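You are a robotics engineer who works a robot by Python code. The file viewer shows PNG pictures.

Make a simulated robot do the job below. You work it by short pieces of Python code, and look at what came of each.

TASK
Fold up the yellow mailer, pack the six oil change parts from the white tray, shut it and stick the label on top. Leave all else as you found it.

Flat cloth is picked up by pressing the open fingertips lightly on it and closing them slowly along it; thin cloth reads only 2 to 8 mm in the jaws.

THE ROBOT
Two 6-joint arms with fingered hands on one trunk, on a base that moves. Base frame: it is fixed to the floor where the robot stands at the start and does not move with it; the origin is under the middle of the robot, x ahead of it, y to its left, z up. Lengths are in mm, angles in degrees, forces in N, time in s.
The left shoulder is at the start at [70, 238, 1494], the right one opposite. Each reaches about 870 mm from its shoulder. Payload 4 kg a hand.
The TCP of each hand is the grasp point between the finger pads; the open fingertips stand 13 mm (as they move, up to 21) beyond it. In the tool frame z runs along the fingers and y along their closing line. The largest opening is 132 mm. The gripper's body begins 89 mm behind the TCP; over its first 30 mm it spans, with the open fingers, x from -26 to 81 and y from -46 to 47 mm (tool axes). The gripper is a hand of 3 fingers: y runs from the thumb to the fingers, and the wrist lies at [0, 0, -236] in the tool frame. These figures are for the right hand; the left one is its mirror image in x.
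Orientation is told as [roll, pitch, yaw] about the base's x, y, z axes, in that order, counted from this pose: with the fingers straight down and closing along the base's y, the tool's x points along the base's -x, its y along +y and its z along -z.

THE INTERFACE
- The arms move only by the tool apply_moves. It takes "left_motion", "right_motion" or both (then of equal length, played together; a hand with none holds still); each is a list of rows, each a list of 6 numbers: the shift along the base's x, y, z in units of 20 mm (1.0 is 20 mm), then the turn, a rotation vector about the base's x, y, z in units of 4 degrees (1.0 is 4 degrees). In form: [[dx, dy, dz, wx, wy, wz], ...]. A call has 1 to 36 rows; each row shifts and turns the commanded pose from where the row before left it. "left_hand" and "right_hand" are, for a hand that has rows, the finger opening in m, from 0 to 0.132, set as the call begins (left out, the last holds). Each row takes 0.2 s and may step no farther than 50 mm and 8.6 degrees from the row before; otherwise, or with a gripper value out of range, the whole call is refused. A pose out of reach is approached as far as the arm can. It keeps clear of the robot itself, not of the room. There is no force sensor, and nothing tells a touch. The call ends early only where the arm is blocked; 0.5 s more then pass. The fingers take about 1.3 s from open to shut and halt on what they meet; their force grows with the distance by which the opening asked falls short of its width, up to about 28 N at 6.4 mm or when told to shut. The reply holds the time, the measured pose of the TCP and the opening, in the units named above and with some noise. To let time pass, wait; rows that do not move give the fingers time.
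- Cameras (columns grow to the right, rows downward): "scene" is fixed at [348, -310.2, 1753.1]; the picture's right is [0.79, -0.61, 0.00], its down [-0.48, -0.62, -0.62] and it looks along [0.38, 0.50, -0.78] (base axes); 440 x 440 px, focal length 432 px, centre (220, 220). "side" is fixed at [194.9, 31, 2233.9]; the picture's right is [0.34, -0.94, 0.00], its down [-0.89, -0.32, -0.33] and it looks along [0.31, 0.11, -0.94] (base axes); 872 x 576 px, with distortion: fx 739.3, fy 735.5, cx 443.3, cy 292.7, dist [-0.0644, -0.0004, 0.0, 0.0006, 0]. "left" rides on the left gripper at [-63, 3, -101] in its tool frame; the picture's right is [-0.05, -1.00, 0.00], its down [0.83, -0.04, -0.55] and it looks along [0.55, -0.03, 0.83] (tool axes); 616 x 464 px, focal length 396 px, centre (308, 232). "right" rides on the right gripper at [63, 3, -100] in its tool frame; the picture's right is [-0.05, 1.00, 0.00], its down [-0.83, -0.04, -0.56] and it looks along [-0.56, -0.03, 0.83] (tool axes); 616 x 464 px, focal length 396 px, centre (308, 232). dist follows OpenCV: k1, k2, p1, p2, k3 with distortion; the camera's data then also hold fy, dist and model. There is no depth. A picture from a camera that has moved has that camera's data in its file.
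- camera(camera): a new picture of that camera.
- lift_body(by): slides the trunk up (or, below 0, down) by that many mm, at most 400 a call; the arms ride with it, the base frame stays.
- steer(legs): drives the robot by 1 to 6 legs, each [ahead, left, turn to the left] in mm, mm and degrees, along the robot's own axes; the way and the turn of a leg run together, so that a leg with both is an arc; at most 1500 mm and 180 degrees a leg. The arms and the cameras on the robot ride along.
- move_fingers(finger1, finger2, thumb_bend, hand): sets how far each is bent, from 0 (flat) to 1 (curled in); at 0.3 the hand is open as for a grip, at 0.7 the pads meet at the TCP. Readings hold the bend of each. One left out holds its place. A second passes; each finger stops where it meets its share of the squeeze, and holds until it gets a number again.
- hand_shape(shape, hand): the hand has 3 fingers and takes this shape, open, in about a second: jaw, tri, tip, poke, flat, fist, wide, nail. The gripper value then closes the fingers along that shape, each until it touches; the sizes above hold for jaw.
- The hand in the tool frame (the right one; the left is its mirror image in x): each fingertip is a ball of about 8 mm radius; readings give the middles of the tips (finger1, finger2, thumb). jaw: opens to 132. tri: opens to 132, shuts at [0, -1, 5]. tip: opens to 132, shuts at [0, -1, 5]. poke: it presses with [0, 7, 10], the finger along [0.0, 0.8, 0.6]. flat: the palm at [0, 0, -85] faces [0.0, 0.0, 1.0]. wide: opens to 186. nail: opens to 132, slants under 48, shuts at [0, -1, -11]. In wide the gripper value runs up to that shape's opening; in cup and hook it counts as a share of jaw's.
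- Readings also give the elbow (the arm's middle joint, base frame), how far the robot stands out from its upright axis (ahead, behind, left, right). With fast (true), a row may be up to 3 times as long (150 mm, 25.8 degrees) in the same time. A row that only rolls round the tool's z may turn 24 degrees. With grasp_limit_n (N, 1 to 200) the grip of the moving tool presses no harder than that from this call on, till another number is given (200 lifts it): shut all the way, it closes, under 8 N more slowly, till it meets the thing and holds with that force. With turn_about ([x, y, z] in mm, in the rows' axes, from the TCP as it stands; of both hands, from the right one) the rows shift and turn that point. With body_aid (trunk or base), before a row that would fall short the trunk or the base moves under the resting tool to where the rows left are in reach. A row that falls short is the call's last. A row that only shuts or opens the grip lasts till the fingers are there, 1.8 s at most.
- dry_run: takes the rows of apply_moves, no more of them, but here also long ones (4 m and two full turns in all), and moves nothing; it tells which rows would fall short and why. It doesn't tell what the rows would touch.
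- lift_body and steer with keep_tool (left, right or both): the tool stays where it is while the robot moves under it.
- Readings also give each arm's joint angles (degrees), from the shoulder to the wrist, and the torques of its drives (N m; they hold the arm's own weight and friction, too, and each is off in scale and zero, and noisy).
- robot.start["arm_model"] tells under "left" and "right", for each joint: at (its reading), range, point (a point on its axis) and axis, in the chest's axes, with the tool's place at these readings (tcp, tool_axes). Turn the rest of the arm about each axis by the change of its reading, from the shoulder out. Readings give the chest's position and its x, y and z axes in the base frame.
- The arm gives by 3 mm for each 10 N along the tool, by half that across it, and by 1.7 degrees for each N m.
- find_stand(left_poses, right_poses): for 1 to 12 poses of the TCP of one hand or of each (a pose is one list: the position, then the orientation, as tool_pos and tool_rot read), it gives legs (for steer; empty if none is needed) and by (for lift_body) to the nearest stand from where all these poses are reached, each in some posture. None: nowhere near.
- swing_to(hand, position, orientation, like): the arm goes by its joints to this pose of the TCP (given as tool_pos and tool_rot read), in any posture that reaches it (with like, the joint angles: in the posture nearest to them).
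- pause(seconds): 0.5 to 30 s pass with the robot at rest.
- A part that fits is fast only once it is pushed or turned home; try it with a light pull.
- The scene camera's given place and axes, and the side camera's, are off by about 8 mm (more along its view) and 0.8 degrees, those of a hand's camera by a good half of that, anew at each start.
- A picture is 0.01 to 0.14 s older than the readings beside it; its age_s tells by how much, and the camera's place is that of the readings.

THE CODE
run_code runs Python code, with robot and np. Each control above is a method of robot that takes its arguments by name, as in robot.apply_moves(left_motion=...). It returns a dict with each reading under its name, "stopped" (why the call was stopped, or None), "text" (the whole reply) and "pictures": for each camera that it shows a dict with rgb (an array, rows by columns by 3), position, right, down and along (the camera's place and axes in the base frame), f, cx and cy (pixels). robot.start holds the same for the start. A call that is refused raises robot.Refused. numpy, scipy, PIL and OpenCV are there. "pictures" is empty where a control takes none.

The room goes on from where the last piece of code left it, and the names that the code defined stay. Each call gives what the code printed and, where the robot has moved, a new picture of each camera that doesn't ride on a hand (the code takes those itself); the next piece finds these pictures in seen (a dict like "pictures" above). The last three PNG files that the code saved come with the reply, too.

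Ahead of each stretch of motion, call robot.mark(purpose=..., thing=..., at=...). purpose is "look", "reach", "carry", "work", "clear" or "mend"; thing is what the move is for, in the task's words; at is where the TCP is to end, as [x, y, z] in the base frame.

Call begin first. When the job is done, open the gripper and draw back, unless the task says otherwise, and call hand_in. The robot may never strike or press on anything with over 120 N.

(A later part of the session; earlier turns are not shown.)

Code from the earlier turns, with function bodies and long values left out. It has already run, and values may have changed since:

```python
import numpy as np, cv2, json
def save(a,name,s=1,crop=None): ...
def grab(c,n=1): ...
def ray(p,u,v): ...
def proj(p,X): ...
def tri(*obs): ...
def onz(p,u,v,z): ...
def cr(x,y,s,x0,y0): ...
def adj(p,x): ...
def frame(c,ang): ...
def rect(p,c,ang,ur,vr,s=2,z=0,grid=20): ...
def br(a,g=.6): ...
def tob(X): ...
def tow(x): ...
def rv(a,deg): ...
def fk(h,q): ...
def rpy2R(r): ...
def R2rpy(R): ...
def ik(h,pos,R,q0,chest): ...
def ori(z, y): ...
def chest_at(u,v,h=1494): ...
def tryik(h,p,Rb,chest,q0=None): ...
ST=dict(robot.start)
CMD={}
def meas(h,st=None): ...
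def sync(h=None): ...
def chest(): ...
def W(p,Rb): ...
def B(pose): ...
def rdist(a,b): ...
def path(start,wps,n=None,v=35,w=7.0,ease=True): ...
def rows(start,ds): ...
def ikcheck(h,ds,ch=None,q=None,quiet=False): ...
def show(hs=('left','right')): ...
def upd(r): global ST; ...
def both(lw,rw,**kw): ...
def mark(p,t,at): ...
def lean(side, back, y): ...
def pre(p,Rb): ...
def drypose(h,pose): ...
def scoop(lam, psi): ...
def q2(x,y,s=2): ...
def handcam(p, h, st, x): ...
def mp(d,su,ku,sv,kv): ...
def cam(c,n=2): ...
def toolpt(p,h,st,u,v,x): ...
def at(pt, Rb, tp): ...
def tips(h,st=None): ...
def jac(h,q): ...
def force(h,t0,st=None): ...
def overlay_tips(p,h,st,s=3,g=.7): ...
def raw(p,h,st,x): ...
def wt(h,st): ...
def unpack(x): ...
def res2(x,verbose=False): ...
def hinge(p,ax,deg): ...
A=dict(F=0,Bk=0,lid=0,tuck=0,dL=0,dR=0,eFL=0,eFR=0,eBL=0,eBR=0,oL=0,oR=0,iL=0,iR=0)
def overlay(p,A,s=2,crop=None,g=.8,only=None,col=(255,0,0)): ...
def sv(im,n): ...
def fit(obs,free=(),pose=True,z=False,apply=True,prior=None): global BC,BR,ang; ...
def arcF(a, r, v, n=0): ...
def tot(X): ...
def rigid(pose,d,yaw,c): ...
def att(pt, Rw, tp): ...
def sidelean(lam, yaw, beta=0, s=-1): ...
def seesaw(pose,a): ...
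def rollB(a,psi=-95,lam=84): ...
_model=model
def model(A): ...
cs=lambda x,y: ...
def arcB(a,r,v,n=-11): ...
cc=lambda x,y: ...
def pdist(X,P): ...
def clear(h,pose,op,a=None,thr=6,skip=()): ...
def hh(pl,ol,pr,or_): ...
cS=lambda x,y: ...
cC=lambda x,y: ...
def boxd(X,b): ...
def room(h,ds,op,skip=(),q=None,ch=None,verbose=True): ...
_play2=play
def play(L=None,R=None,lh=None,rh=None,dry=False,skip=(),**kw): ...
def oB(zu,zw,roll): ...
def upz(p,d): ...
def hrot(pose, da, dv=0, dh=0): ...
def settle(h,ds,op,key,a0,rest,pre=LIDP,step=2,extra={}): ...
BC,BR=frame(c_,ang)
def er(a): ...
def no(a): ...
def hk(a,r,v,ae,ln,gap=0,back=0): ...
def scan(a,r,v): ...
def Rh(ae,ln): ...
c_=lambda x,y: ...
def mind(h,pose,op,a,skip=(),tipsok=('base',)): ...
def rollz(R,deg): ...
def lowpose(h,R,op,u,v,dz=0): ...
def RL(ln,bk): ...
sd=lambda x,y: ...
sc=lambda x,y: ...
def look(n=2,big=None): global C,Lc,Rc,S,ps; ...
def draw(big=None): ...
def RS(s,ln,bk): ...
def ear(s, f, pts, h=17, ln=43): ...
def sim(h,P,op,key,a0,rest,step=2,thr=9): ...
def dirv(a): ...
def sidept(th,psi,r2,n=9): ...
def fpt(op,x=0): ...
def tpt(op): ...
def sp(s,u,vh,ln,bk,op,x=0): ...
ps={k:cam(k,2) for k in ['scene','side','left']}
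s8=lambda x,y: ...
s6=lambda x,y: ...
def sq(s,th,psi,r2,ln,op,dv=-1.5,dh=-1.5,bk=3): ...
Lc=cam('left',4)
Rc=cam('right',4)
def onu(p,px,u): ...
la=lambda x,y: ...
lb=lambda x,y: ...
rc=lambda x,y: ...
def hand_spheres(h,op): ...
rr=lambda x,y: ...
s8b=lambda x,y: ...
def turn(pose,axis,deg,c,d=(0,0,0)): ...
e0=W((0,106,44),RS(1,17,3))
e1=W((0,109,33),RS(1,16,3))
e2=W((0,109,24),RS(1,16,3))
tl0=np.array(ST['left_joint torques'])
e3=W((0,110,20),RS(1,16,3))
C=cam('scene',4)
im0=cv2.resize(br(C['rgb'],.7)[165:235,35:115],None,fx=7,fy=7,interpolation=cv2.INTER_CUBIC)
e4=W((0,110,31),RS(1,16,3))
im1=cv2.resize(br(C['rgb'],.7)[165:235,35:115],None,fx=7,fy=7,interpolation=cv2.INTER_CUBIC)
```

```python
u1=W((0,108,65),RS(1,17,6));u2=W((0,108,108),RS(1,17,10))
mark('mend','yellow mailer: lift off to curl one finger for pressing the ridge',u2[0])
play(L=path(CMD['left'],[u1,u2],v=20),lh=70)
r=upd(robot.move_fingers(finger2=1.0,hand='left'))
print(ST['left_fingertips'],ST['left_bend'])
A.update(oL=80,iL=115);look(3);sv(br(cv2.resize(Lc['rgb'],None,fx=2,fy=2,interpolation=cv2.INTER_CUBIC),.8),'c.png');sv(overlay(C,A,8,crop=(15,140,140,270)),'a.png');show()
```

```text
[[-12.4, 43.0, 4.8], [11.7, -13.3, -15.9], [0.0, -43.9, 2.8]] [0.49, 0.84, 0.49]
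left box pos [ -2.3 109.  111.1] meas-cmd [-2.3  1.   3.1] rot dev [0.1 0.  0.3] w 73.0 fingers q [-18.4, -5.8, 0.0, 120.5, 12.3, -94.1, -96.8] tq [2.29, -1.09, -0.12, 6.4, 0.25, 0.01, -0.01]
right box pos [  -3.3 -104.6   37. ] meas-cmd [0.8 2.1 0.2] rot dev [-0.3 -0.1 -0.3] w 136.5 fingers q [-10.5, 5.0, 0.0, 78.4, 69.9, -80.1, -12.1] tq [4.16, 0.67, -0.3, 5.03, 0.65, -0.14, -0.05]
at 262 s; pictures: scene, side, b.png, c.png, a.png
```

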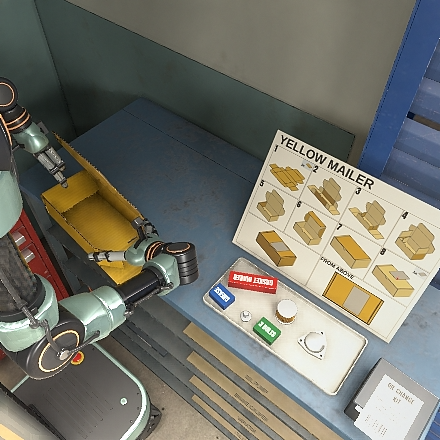

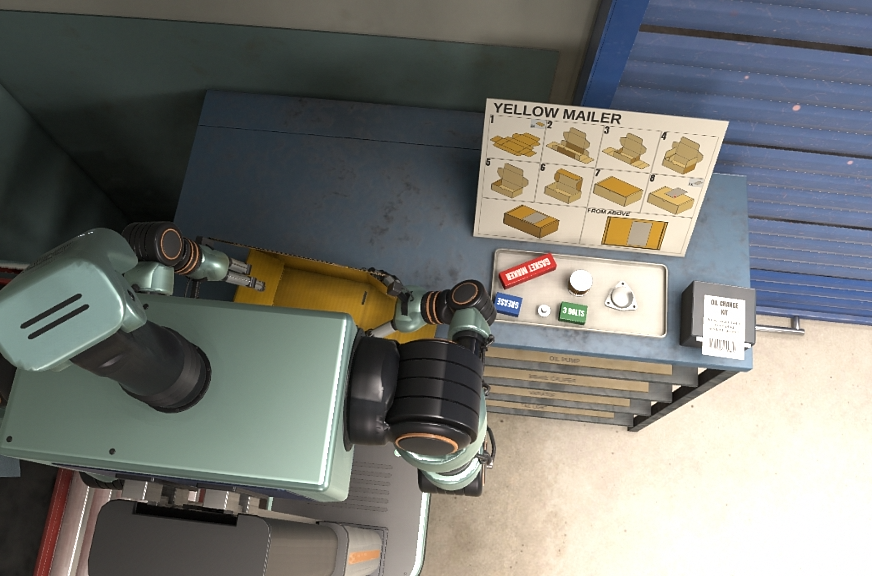

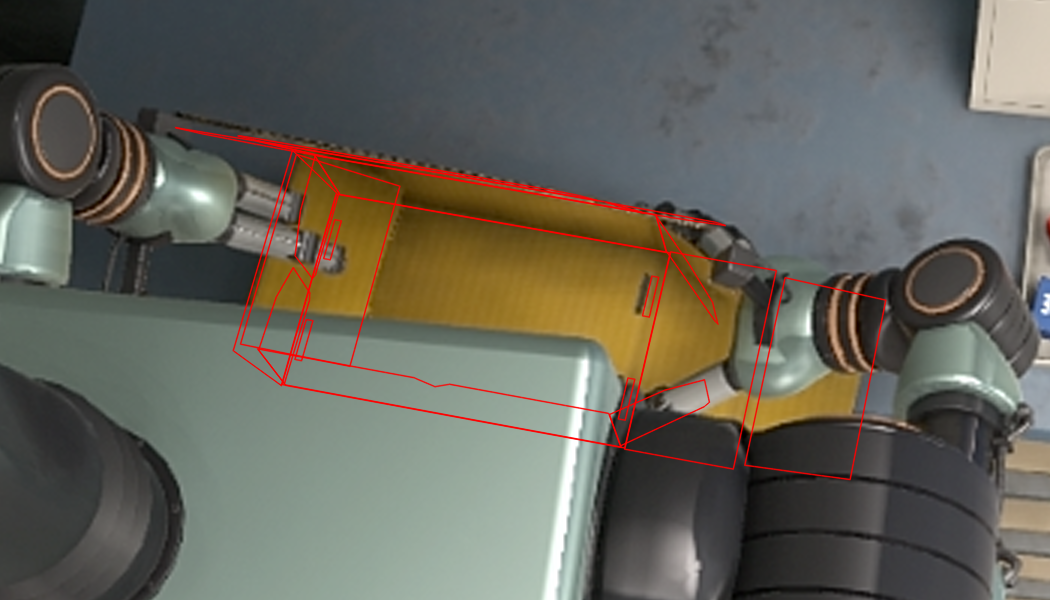

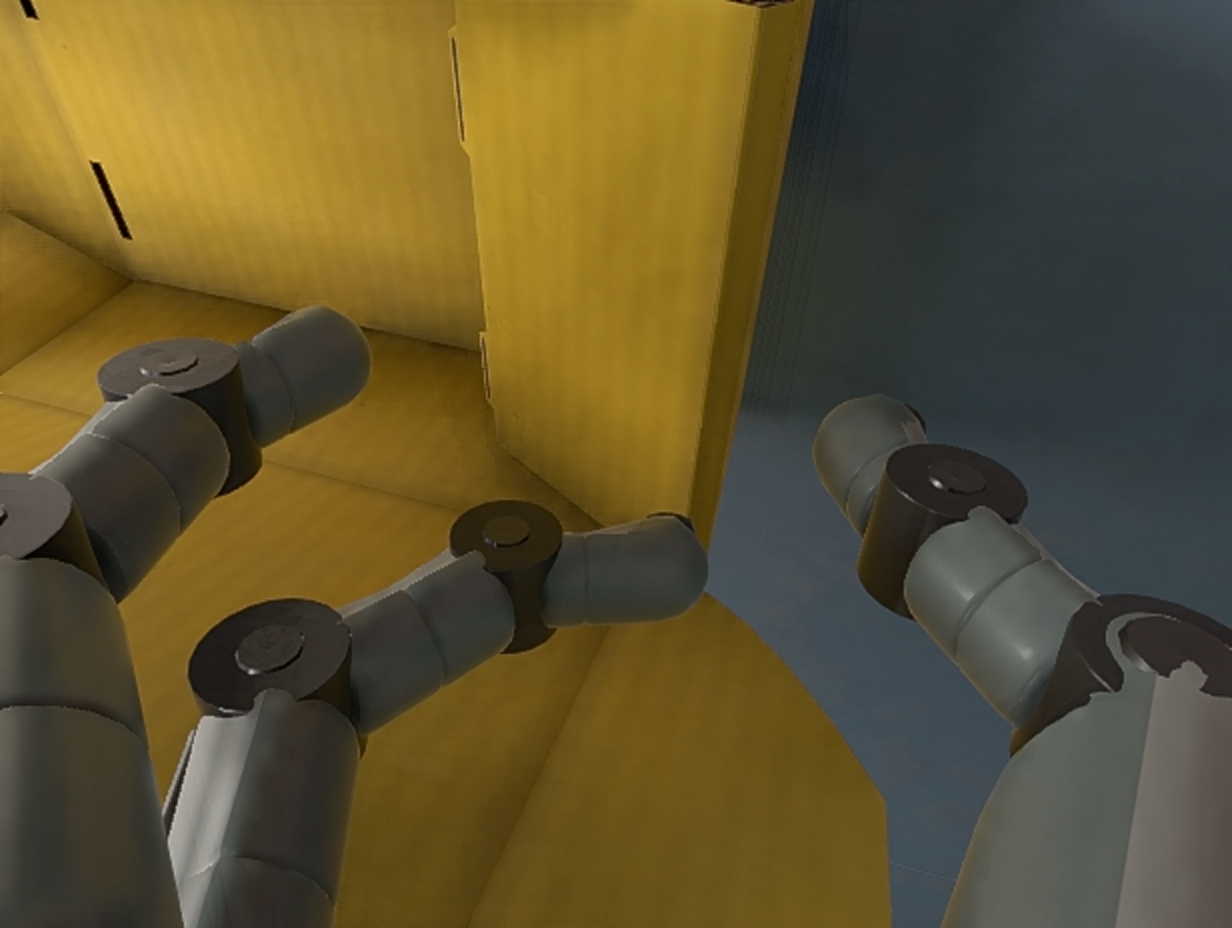

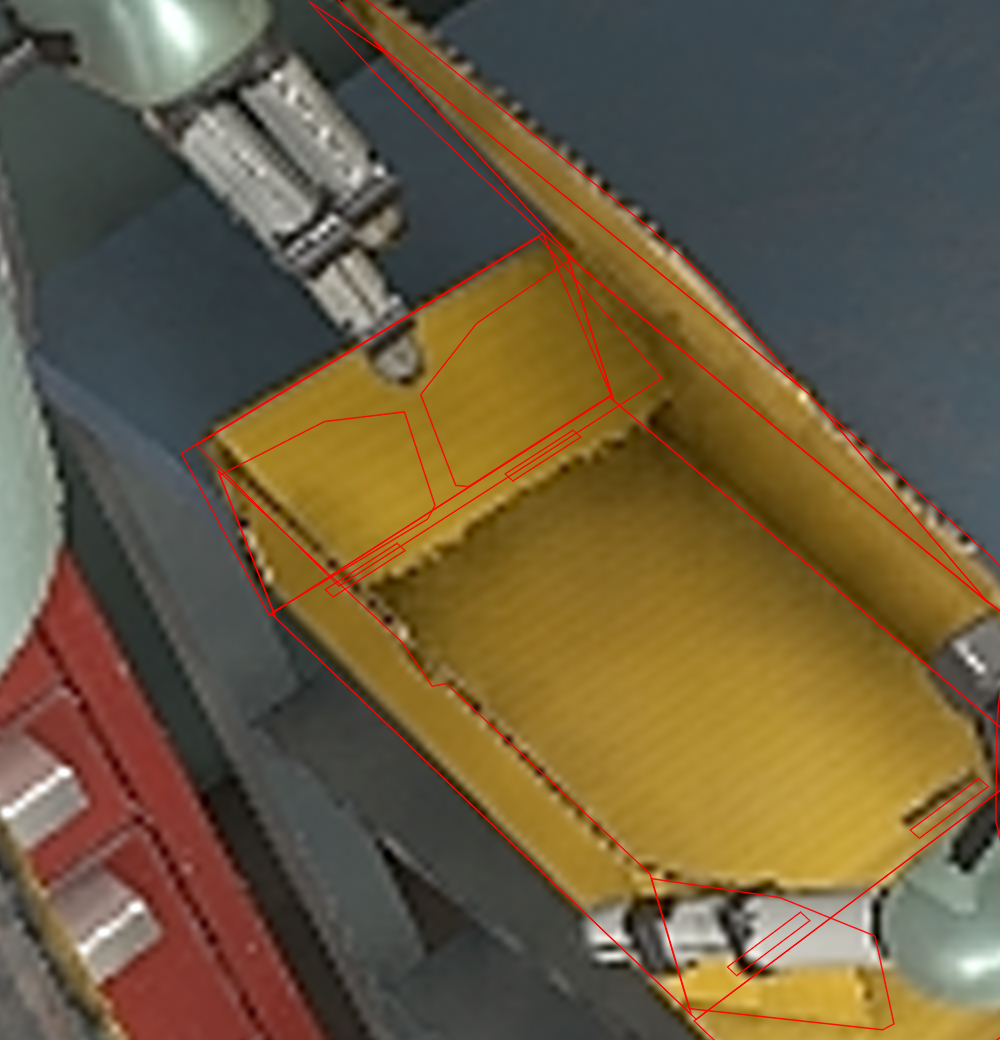

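```python
upd(robot.pause(seconds=1));print(ST['left_fingertips'],ST['left_bend'])
Lc=cam('left',3);sv(br(cv2.resize(Lc['rgb'],None,fx=2,fy=2,interpolation=cv2.INTER_CUBIC),.8),'c.png')
def ontool(h,p,px,x):
    o,d=ray(p,*px);P_,R_=meas(h);o=(o-P_)@R_;d=d@R_;return o+d*(x-o[0])/d[0]
```

```text
[[-12.4, 43.0, 4.8], [12.1, -21.2, -42.1], [0.0, -43.9, 2.8]] [0.49, 0.99, 0.36]
at 263 s; pictures: scene, side, c.png
```

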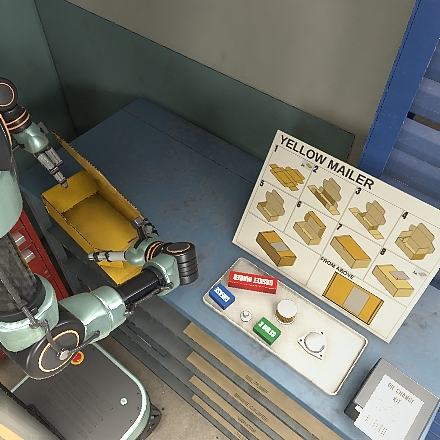

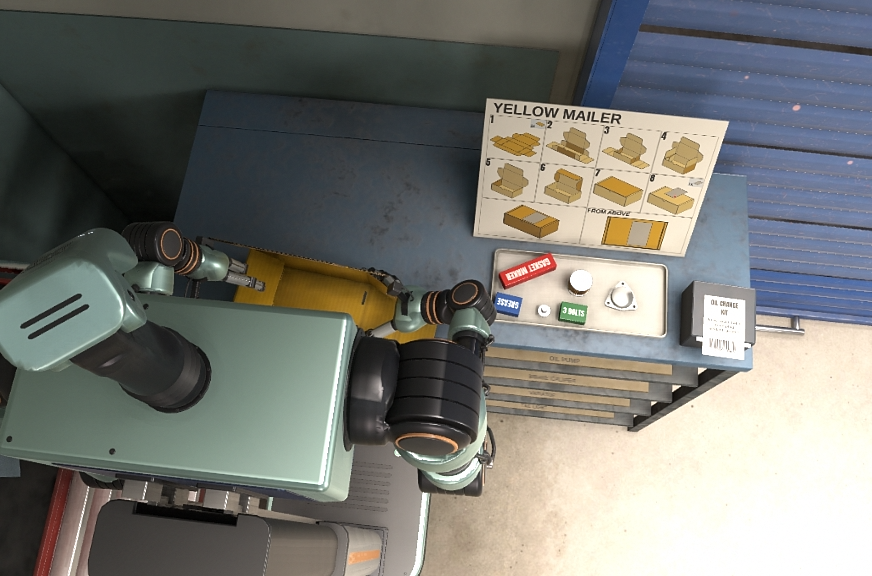

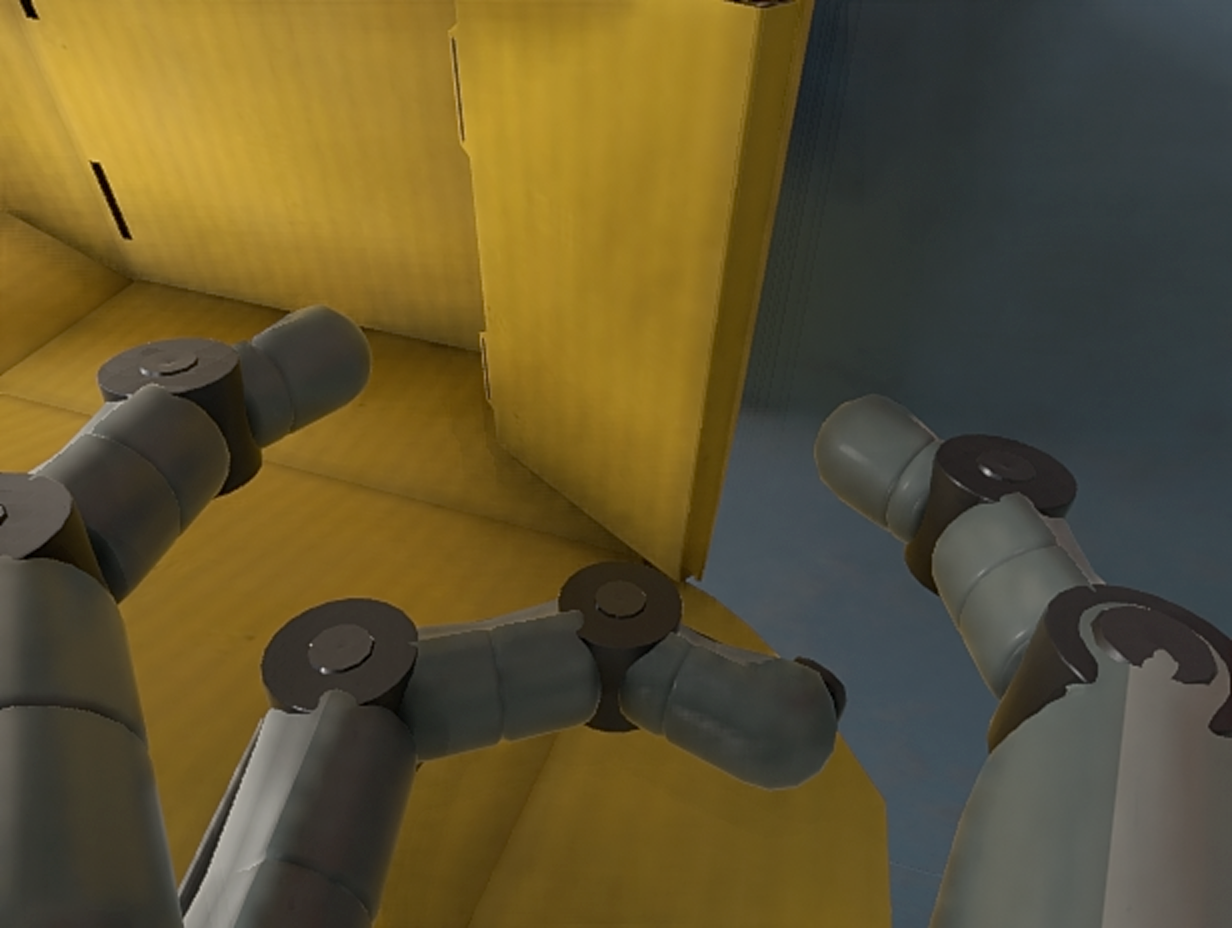

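```python
for nm,px,x in[('PIP2',(341,648),2),('DIP2',(620,598),3),('DIP2 left rim',(560,600),3),('DIP2 right rim',(681,606),3),('tip2',(783,728),12),('DIP1',(168,363),-21),('thumbDIP',(1003,466),-10),('thumbPIP',(1140,640),-11)]:
    print(nm,ontool('left',Lc,q2(*px),x).round(1))
```

```text
PIP2 [  2.   28.6 -41.4]
DIP2 [  3.   -2.4 -30.5]
DIP2 left rim [  3.    4.9 -31.3]
DIP2 right rim [  3.  -10.  -31.5]
tip2 [ 12.  -22.3 -42. ]
DIP1 [-21.   51.7 -19.7]
thumbDIP [-10.  -52.2 -16.4]
thumbPIP [-11.  -52.3 -48.3]
at 263 s; pictures: none, as the robot has not moved
```

```python
C=cam('scene',3);Rc=cam('right',2);S=cam('side',2);ps.update(scene=C,left=Lc,right=Rc,side=S)
A.update(oL=88,iL=120)
fit([(Lc,'base',(21.3,-106.7),q2(94,162)),(Lc,'base',(48.9,-106.7),q2(129,238)),(Lc,'base',(65.7,-110),q2(133,281)),(Lc,'iL',(63.7,189.5,-1.5),q2(682,583)),(Lc,'oL',(67.5,182.9,-1.5),q2(701,579)),(Lc,'iL',(-63.7,189.5,-1.5),q2(757,6)),(Lc,'iL',(60.6,256.3,-2),q2(496,441)),(Lc,'dL',(192.9,162),q2(885,803)),
(C,'iL',(60.6,256.3,-2),cr(672,398,8,15,140)),(C,'base',(21.3,-106.7),cr(906,823,8,15,140)),(C,'base',(-66.7,112.8,-2),cr(268,606,8,15,140)),(C,'oL',(-67.5,182.9,-2),cr(203,440,8,15,140))],free=('oL','iL','Bk'))
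print(tot(BC));draw('left')
DIP2=np.array([12,-2.4,-30.5]);RPs=RS(1,17,14)
p1=at((8,104,72+7.5+7),RPs,DIP2);print(B(p1)[0],ik('left',*p1,ST['left_joint angles'],chest())[::2])
for nm,t in[('f1 open',(-12,43,4.8)),('f1 shut',(-12,-6,-3)),('thumb',(0,-32,3))]:print(nm,tob(p1[0]+p1[1]@np.array(t)).round())
```

```text
base (21.3, -106.7) [ 1.8 -0.9]; base (48.9, -106.7) [ 0.7 -0.5]; base (65.7, -110) [ 3.9 -1.8]; iL (63.7, 189.5, -1.5) [-2.6 -1.1]; oL (67.5, 182.9, -1.5) [4.1 1.5]; iL (-63.7, 189.5, -1.5) [-0.3 -0.4]; iL (60.6, 256.3, -2) [0.6 1.5]; dL (192.9, 162) [-1.2 -0.4]; iL (60.6, 256.3, -2) [ 1.6 -1.3]; base (21.3, -106.7) [ 0.7 -0.2]; base (-66.7, 112.8, -2) [ 1.9 -1.7]; oL (-67.5, 182.9, -2) [-0.4 -0.9]; 
shift [ 5.3  4.9 -1.5  0. ] {'oL': 85.0, 'iL': 120.9, 'Bk': 89.9}
[-129.6   25.6    0. ]
[ 3.3 93.  55.9] (array([ -18.4,   -6.3,    0. ,  109.7,   12.8,  -80.5, -102.2]), np.float64(2.9801810848172394))
f1 open [-10.  50.  60.]
f1 shut [ -9. 100.  54.]
thumb [  6. 123.  44.]
at 263 s; pictures: a.png, b.png, c.png
```

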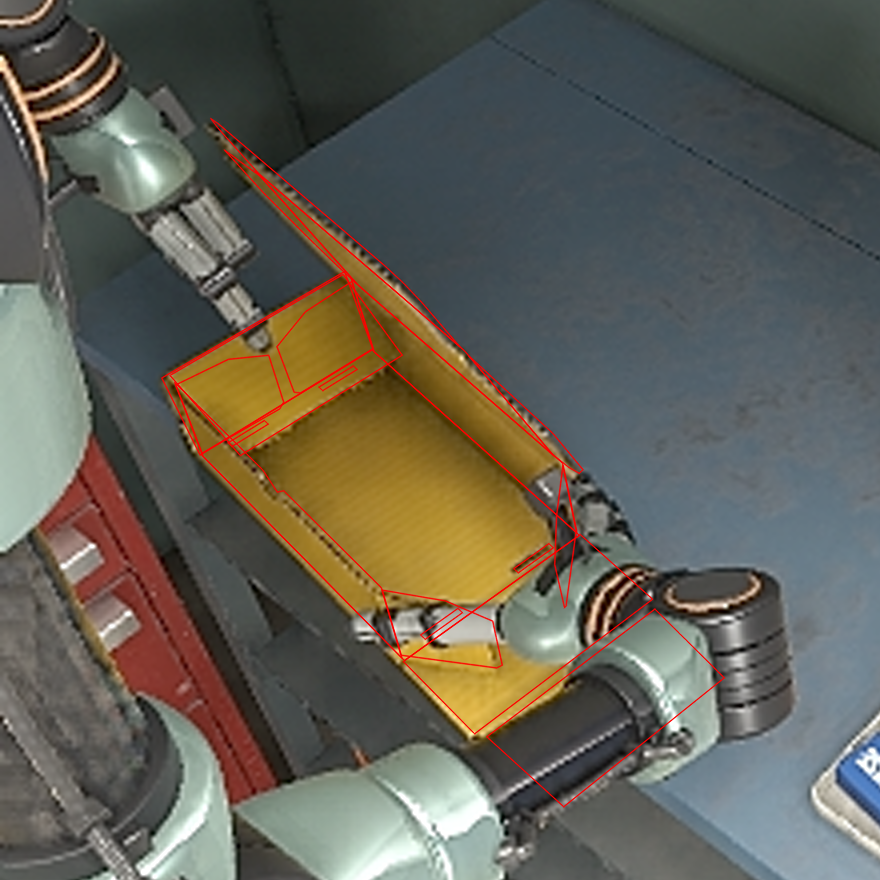

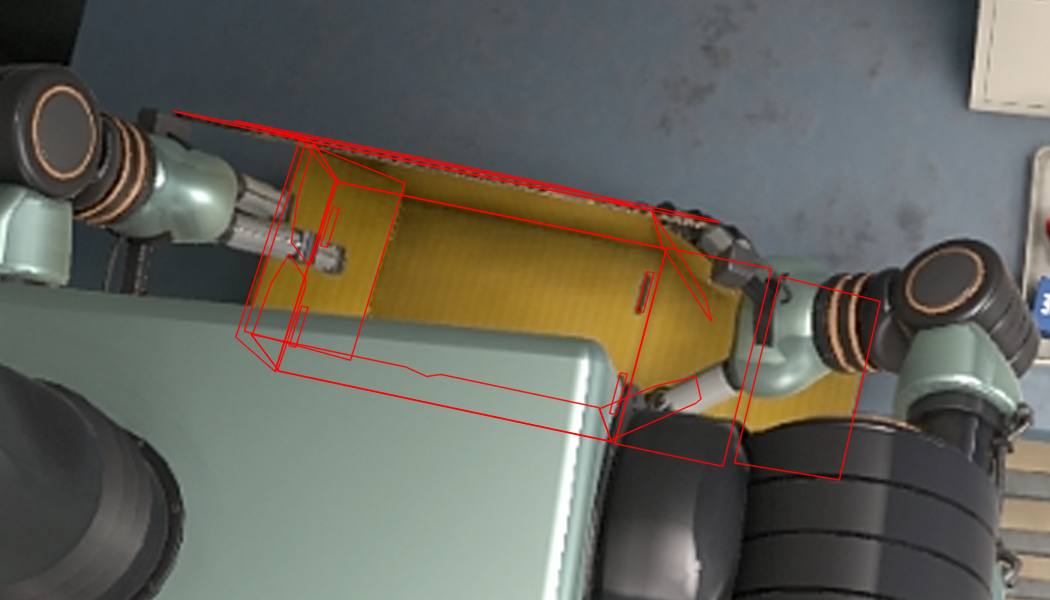

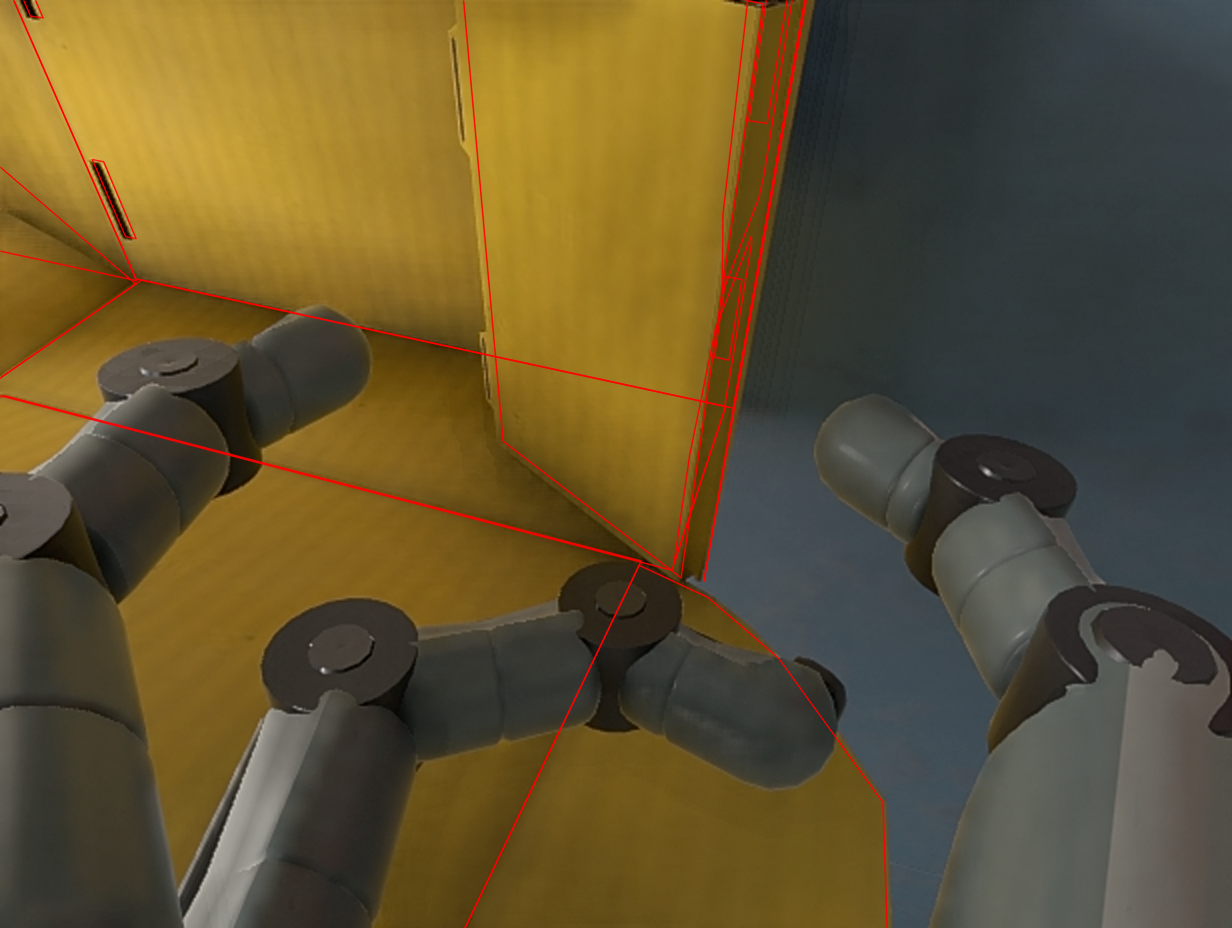

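```python
import inspect
print(A)
show()
```

```text
{'F': np.float64(92.49907742463068), 'Bk': np.float64(89.92497642157687), 'lid': np.float64(18.171454521242644), 'tuck': 0, 'dL': 0, 'dR': 0, 'eFL': 90, 'eFR': np.float64(37.34738282606719), 'eBL': 90, 'eBR': 45, 'oL': np.float64(85.02833510207523), 'oR': 0, 'iL': np.float64(120.94033102098302), 'iR': 0, 'pitch': 0, 'roll': 0, 'dz': 0}
left box pos [-10.6 103.8 111.1] meas-cmd [-2.5  0.9  3.1] rot dev [0.1 0.  0.3] w 73.1 fingers q [-18.4, -5.8, 0.0, 120.5, 12.3, -94.1, -96.8] tq [2.39, -1.26, -0.18, 6.37, 0.23, 0.02, -0.03]
right box pos [  -5.7 -109.7   36.9] meas-cmd [0.8 2.1 0.1] rot dev [-0.3 -0.1 -0.3] w 136.5 fingers q [-10.5, 5.0, 0.0, 78.4, 69.9, -80.1, -12.1] tq [4.09, 0.5, -0.11, 4.78, 0.66, -0.15, -0.07]
at 263 s; pictures: none, as the robot has not moved
```

```python
look(2)
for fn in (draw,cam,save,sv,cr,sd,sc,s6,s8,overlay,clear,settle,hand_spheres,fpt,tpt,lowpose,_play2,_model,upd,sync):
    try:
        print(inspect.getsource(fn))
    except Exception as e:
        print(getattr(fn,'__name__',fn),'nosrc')
print(tips('left'),tips('right'))
print({k:v for k,v in ST.items() if k not in('pictures','text')})
```

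```text
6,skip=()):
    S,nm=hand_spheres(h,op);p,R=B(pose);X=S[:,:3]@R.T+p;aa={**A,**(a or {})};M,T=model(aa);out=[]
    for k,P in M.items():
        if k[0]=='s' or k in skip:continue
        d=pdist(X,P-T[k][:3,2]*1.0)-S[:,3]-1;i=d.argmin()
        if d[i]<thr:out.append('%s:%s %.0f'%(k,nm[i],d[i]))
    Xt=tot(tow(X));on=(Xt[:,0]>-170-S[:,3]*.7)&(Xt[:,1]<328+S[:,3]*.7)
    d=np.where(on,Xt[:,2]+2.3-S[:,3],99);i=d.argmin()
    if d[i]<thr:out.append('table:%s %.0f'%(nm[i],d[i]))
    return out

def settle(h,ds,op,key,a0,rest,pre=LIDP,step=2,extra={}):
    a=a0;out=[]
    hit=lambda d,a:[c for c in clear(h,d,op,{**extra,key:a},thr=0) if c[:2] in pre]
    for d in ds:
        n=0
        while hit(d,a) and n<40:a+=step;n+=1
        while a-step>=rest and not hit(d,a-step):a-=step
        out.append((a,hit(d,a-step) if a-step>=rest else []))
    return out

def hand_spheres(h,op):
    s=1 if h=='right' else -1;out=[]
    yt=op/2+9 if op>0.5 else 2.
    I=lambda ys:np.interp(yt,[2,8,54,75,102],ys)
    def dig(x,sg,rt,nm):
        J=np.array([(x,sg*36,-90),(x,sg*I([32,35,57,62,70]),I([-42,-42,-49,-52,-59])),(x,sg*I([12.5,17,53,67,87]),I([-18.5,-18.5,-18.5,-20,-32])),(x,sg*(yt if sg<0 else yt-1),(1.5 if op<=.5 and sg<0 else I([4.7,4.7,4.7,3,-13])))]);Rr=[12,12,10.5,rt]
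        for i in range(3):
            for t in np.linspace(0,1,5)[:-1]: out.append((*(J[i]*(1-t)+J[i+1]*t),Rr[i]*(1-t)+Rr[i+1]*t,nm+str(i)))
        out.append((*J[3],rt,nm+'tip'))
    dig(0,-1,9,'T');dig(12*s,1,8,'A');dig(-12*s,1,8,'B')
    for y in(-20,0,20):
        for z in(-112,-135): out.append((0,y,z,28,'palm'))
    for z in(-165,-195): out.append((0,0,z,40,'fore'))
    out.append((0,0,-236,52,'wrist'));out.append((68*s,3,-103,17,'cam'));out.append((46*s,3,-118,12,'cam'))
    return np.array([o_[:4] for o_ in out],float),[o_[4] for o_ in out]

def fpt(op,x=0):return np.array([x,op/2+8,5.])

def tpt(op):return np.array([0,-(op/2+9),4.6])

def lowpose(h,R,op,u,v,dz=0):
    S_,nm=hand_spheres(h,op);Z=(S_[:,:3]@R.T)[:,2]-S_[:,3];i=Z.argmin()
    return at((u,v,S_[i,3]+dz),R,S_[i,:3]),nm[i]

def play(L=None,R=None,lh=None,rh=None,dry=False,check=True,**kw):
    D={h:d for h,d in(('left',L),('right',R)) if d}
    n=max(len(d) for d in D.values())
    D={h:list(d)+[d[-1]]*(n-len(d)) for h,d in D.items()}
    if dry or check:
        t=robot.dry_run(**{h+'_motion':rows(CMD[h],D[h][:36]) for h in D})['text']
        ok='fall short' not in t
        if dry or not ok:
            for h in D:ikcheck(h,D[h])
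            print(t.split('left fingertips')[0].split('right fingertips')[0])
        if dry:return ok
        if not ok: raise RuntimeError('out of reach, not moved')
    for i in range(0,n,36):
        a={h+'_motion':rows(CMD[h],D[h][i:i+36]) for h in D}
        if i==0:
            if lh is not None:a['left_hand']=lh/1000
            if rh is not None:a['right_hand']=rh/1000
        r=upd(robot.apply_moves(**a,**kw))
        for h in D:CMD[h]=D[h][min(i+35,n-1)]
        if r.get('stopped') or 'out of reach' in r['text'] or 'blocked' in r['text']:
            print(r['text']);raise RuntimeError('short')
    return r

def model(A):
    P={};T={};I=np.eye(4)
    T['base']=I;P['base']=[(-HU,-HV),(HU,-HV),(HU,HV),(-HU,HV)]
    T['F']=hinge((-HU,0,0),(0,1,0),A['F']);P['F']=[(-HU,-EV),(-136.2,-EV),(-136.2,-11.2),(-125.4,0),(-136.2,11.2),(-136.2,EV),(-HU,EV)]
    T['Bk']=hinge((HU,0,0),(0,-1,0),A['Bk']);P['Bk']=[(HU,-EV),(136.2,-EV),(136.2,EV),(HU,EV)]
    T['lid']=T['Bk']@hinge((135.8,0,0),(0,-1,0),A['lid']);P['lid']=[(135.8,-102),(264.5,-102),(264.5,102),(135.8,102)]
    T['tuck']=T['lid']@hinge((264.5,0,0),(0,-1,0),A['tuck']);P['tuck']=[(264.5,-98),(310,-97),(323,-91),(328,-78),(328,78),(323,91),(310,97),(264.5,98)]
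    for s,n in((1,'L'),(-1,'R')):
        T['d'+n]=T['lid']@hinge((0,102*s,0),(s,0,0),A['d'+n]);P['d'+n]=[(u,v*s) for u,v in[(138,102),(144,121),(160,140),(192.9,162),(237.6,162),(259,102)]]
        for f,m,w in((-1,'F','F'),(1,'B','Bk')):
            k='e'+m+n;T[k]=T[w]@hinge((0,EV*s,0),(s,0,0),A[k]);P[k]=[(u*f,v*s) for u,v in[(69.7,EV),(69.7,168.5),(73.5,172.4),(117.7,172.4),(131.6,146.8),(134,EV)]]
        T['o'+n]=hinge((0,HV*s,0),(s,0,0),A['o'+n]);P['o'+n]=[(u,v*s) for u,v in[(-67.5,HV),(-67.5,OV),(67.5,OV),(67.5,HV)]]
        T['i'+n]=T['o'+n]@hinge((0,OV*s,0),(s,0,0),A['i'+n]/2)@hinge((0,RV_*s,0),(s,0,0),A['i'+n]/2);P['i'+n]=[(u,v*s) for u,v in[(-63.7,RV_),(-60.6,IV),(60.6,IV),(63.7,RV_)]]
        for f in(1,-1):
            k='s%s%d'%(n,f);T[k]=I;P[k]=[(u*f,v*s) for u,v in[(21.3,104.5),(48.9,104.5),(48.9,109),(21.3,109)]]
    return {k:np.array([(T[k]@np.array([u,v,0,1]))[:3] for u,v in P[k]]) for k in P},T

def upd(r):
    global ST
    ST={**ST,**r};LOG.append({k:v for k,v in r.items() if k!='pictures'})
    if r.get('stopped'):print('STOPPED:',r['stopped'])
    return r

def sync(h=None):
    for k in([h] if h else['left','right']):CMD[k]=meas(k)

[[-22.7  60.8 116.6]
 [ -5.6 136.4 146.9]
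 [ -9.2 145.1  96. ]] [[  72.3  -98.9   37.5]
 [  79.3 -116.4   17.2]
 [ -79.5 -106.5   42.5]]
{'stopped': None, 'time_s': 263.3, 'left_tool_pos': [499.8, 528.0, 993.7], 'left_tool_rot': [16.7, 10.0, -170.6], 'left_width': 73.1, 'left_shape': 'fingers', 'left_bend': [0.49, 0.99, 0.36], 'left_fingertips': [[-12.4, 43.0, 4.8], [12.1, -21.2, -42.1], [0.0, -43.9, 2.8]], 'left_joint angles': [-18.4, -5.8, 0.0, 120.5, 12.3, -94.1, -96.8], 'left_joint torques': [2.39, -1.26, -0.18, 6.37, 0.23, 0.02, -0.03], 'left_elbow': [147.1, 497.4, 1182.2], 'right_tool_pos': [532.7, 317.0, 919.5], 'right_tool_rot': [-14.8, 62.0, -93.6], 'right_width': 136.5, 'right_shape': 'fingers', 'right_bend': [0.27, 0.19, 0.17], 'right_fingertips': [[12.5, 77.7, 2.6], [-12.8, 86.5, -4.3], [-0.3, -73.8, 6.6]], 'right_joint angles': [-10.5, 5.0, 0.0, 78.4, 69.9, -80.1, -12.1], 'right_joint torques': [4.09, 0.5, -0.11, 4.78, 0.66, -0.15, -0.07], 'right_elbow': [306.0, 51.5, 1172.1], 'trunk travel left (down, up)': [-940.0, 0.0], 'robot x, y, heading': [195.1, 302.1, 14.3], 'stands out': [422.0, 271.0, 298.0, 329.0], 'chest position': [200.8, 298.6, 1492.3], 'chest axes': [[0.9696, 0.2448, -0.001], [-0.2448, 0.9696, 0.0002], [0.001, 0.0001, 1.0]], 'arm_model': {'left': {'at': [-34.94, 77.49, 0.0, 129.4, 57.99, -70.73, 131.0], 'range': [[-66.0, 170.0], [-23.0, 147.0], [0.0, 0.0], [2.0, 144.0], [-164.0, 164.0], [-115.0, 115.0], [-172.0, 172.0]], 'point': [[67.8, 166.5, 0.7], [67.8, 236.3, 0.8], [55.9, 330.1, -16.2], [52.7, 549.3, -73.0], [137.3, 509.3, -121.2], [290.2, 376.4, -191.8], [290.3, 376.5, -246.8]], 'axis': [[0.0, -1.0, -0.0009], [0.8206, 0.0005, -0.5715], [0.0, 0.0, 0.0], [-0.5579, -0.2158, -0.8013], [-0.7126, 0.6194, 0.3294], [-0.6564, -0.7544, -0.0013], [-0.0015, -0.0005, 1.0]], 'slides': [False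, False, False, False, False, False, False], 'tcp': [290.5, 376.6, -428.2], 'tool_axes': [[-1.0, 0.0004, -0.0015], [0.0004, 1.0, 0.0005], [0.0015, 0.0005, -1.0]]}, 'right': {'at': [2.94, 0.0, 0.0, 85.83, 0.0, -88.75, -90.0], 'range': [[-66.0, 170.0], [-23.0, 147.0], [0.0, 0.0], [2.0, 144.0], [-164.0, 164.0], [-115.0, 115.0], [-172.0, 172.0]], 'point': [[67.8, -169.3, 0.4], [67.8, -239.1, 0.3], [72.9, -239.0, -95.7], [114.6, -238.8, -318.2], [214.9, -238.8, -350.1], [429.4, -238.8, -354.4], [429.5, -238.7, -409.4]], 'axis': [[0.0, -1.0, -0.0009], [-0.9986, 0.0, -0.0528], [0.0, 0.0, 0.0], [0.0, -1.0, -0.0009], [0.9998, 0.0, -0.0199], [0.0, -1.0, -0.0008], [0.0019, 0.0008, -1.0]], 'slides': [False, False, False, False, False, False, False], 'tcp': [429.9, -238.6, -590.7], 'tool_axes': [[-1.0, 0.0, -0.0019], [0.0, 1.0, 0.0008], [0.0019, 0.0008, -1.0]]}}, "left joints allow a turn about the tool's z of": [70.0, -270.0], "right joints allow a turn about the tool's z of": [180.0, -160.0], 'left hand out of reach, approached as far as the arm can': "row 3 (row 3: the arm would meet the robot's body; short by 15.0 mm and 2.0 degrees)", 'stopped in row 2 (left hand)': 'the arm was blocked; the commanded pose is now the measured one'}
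at 263 s; pictures: a.png, b.png, c.png
```

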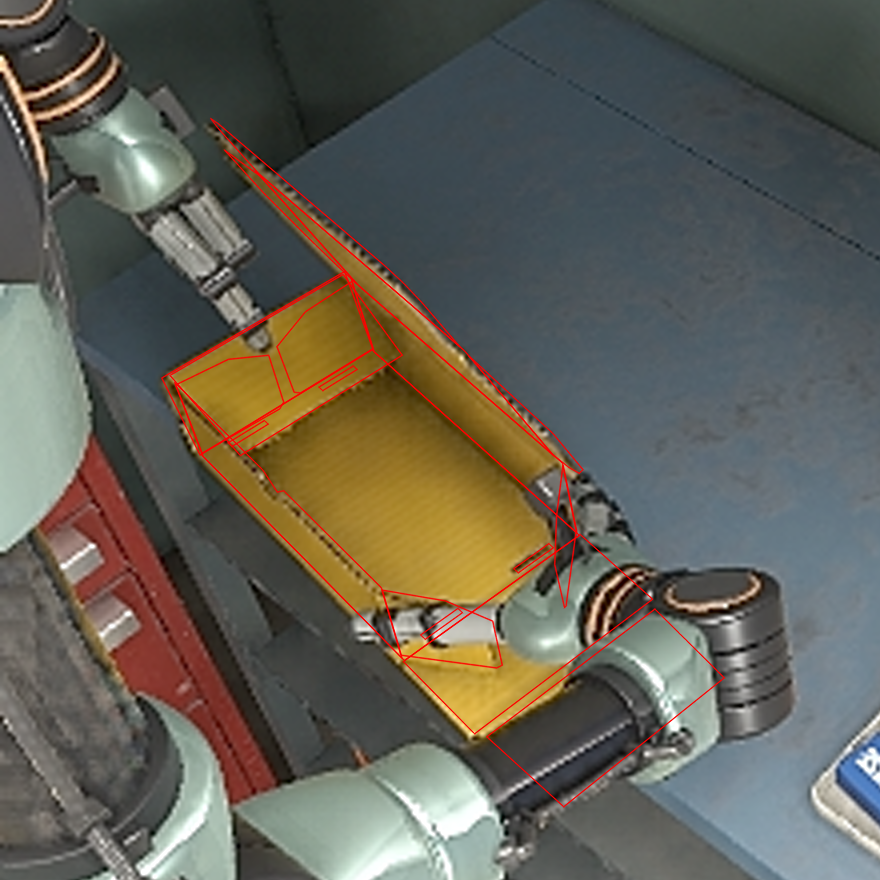

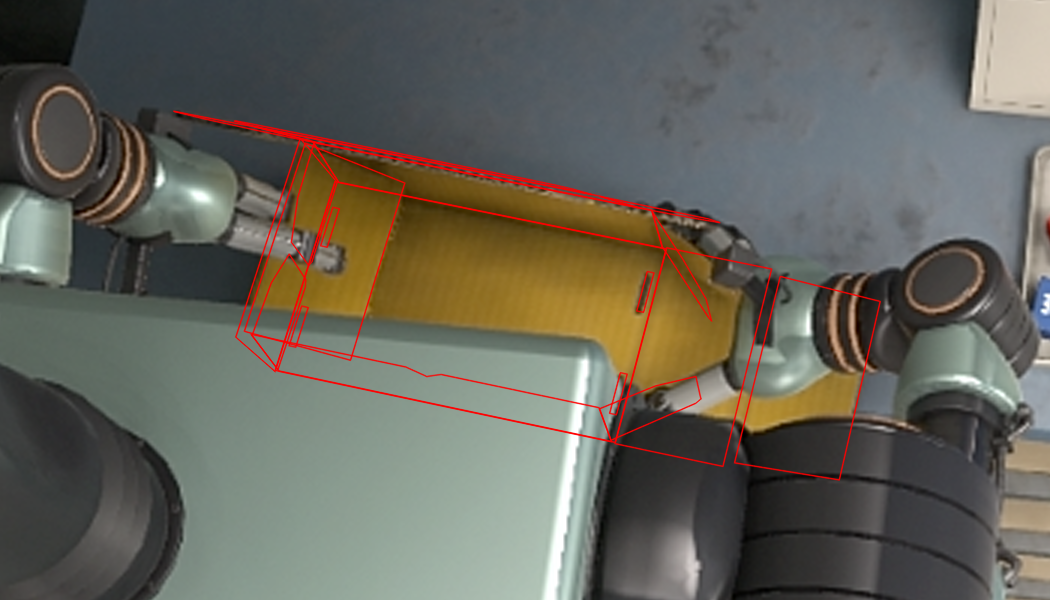

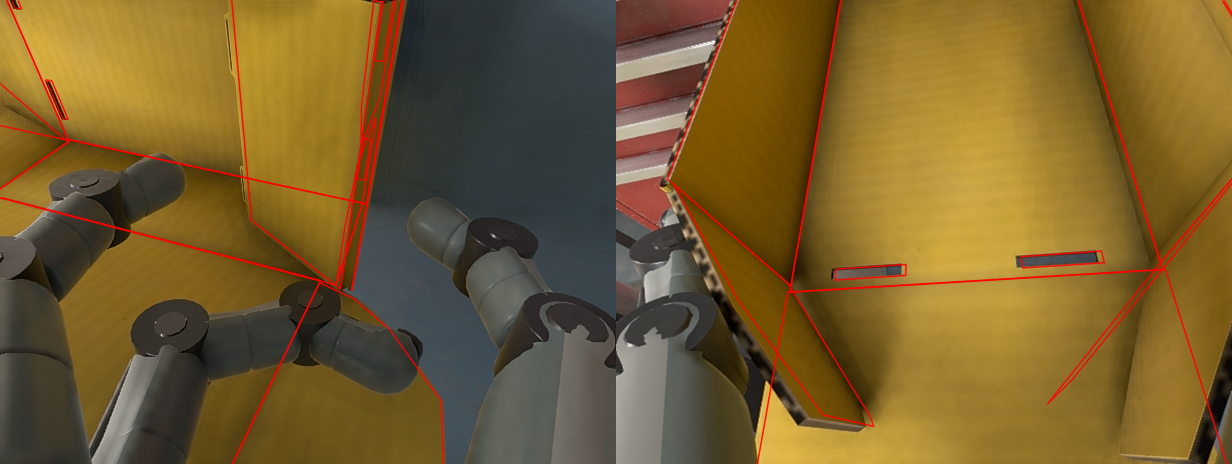

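```python
print(DIP2,B(p1)[0])
d=path(CMD['left'],[p1],v=22)
play(L=d,dry=True)
mark('mend','left inner wall of the mailer',p1[0])
play(L=d)
tl0=np.array(ST['left_joint torques'])
show(('left',));print(tips('left'))
r=upd(robot.move_fingers(finger1=0.78,thumb_bend=0.56,hand='left'))
r=upd(robot.pause(seconds=0.6))
show();print(tips('left'),ST['left_bend'],ST['left_fingertips'],force('left',tl0))
look(2)
```

```text
[ 12.   -2.4 -30.5] [ 3.3 93.  55.9]
left room {}
left rows 4 ik err 0.0 margin 3 maxstep 4 end q [ -18.   -6.    0.  110.   13.  -80. -102.] []
every row is in reach

left box pos [ 0.7 94.5 56.7] meas-cmd [-2.6  1.4  0.8] rot dev [0.  0.3 0.3] w 73.2 fingers q [-19.0, -6.7, 0.0, 110.6, 12.3, -80.8, -102.0] tq [1.92, -1.05, -0.12, 6.75, 0.23, 0.12, -0.03]
[[-12.9  51.8  61.2]
 [  4.  127.9  94.9]
 [  4.1 135.8  42. ]]
left box pos [ 0.7 94.7 56.9] meas-cmd [-2.5  1.6  1. ] rot dev [0.1 0.3 0.4] w 18.1 fingers q [-19.0, -6.7, 0.0, 110.6, 12.2, -80.8, -101.9] tq [2.07, -1.91, -0.1, 6.53, 0.35, -0.11, -0.06]
right box pos [  -5.9 -109.7   37. ] meas-cmd [0.6 2.  0.2] rot dev [-0.4 -0.2 -0.5] w 136.2 fingers q [-10.4, 5.0, 0.0, 78.3, 70.0, -80.2, -12.2] tq [4.44, 0.72, -0.09, 4.98, 0.63, 0.05, 0.0]
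[[-12.6  96.   58.9]
 [  4.  128.   95.2]
 [  2.1 123.1  48.7]] [0.76, 1.0, 0.44] [[-12.5, 0.1, -5.3], [12.4, -21.7, -44.3], [-0.5, -29.6, 0.0]] [ 0.5  1.  -0.3]
at 267 s; pictures: scene, side, a.png, b.png, c.png
```

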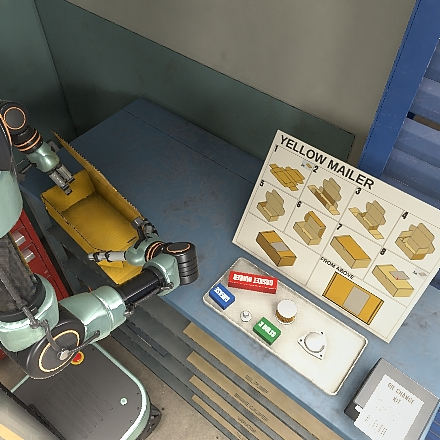

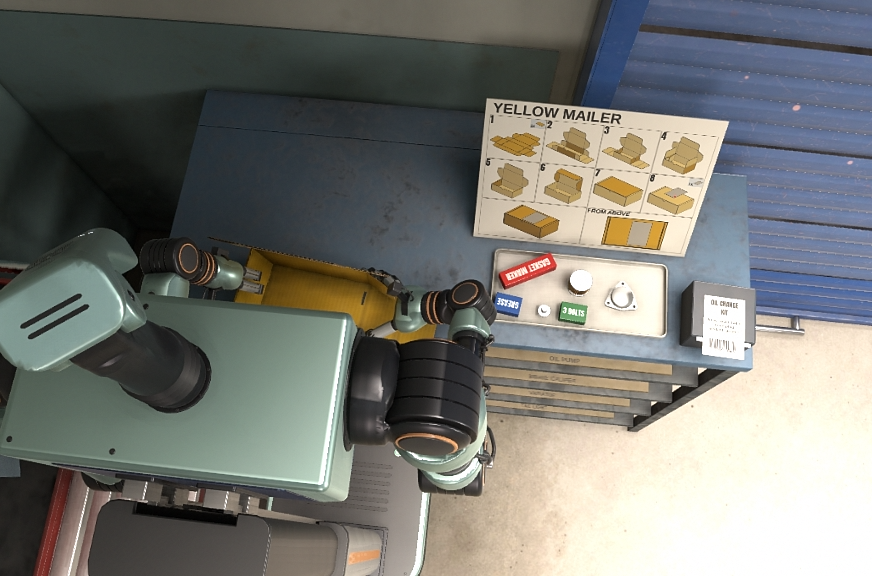

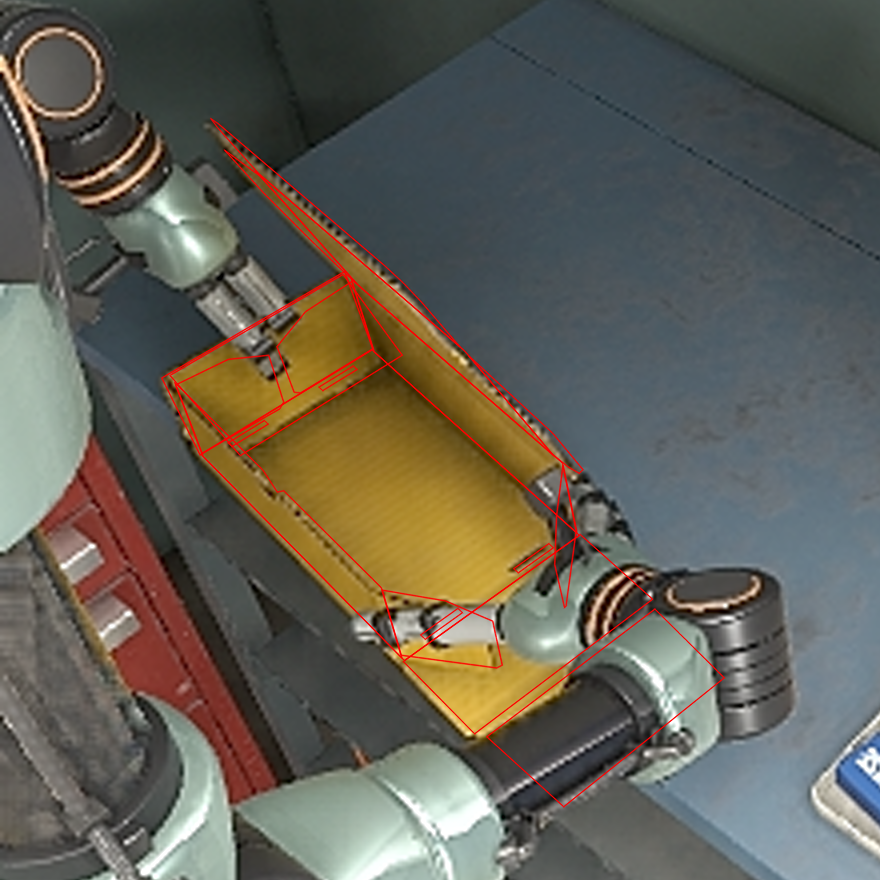

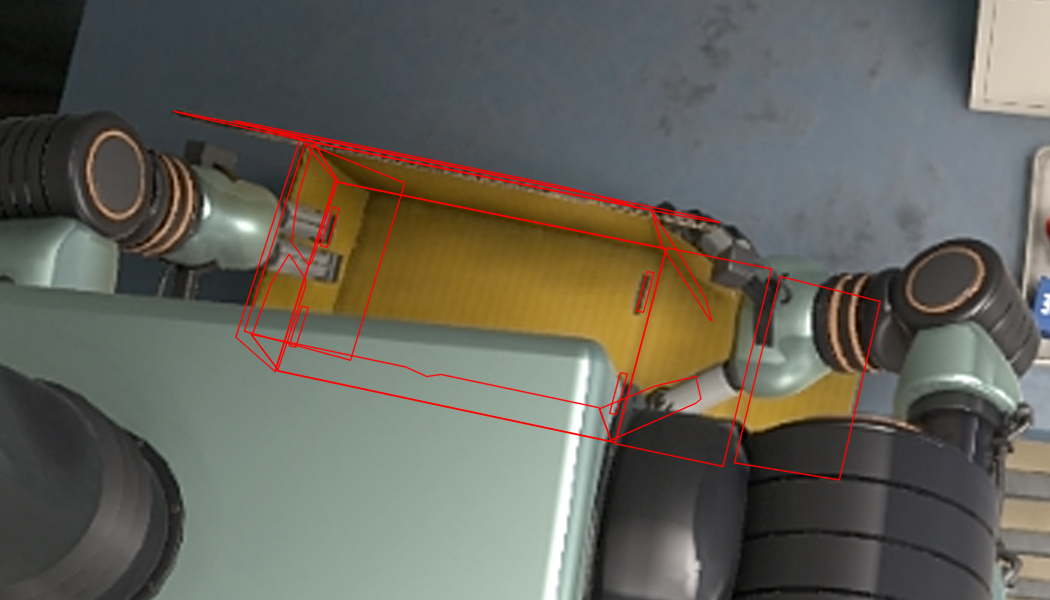

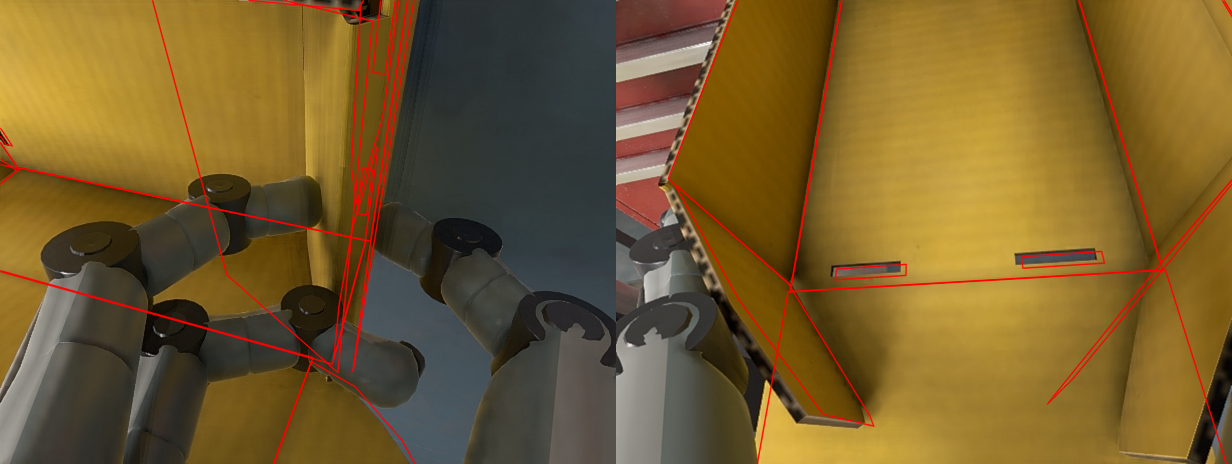

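```python
C4=cam('scene',6);S4=cam('side',6)
save(br(C4['rgb'],.7),'a.png',10,(30,155,120,245))
save(br(S4['rgb'],.7),'b.png',10,(215,235,305,320))
save(br(Lc['rgb'],.7),'c.png',3,(200,0,480,420))
```

```text
at 267 s; pictures: a.png, b.png, c.png
```

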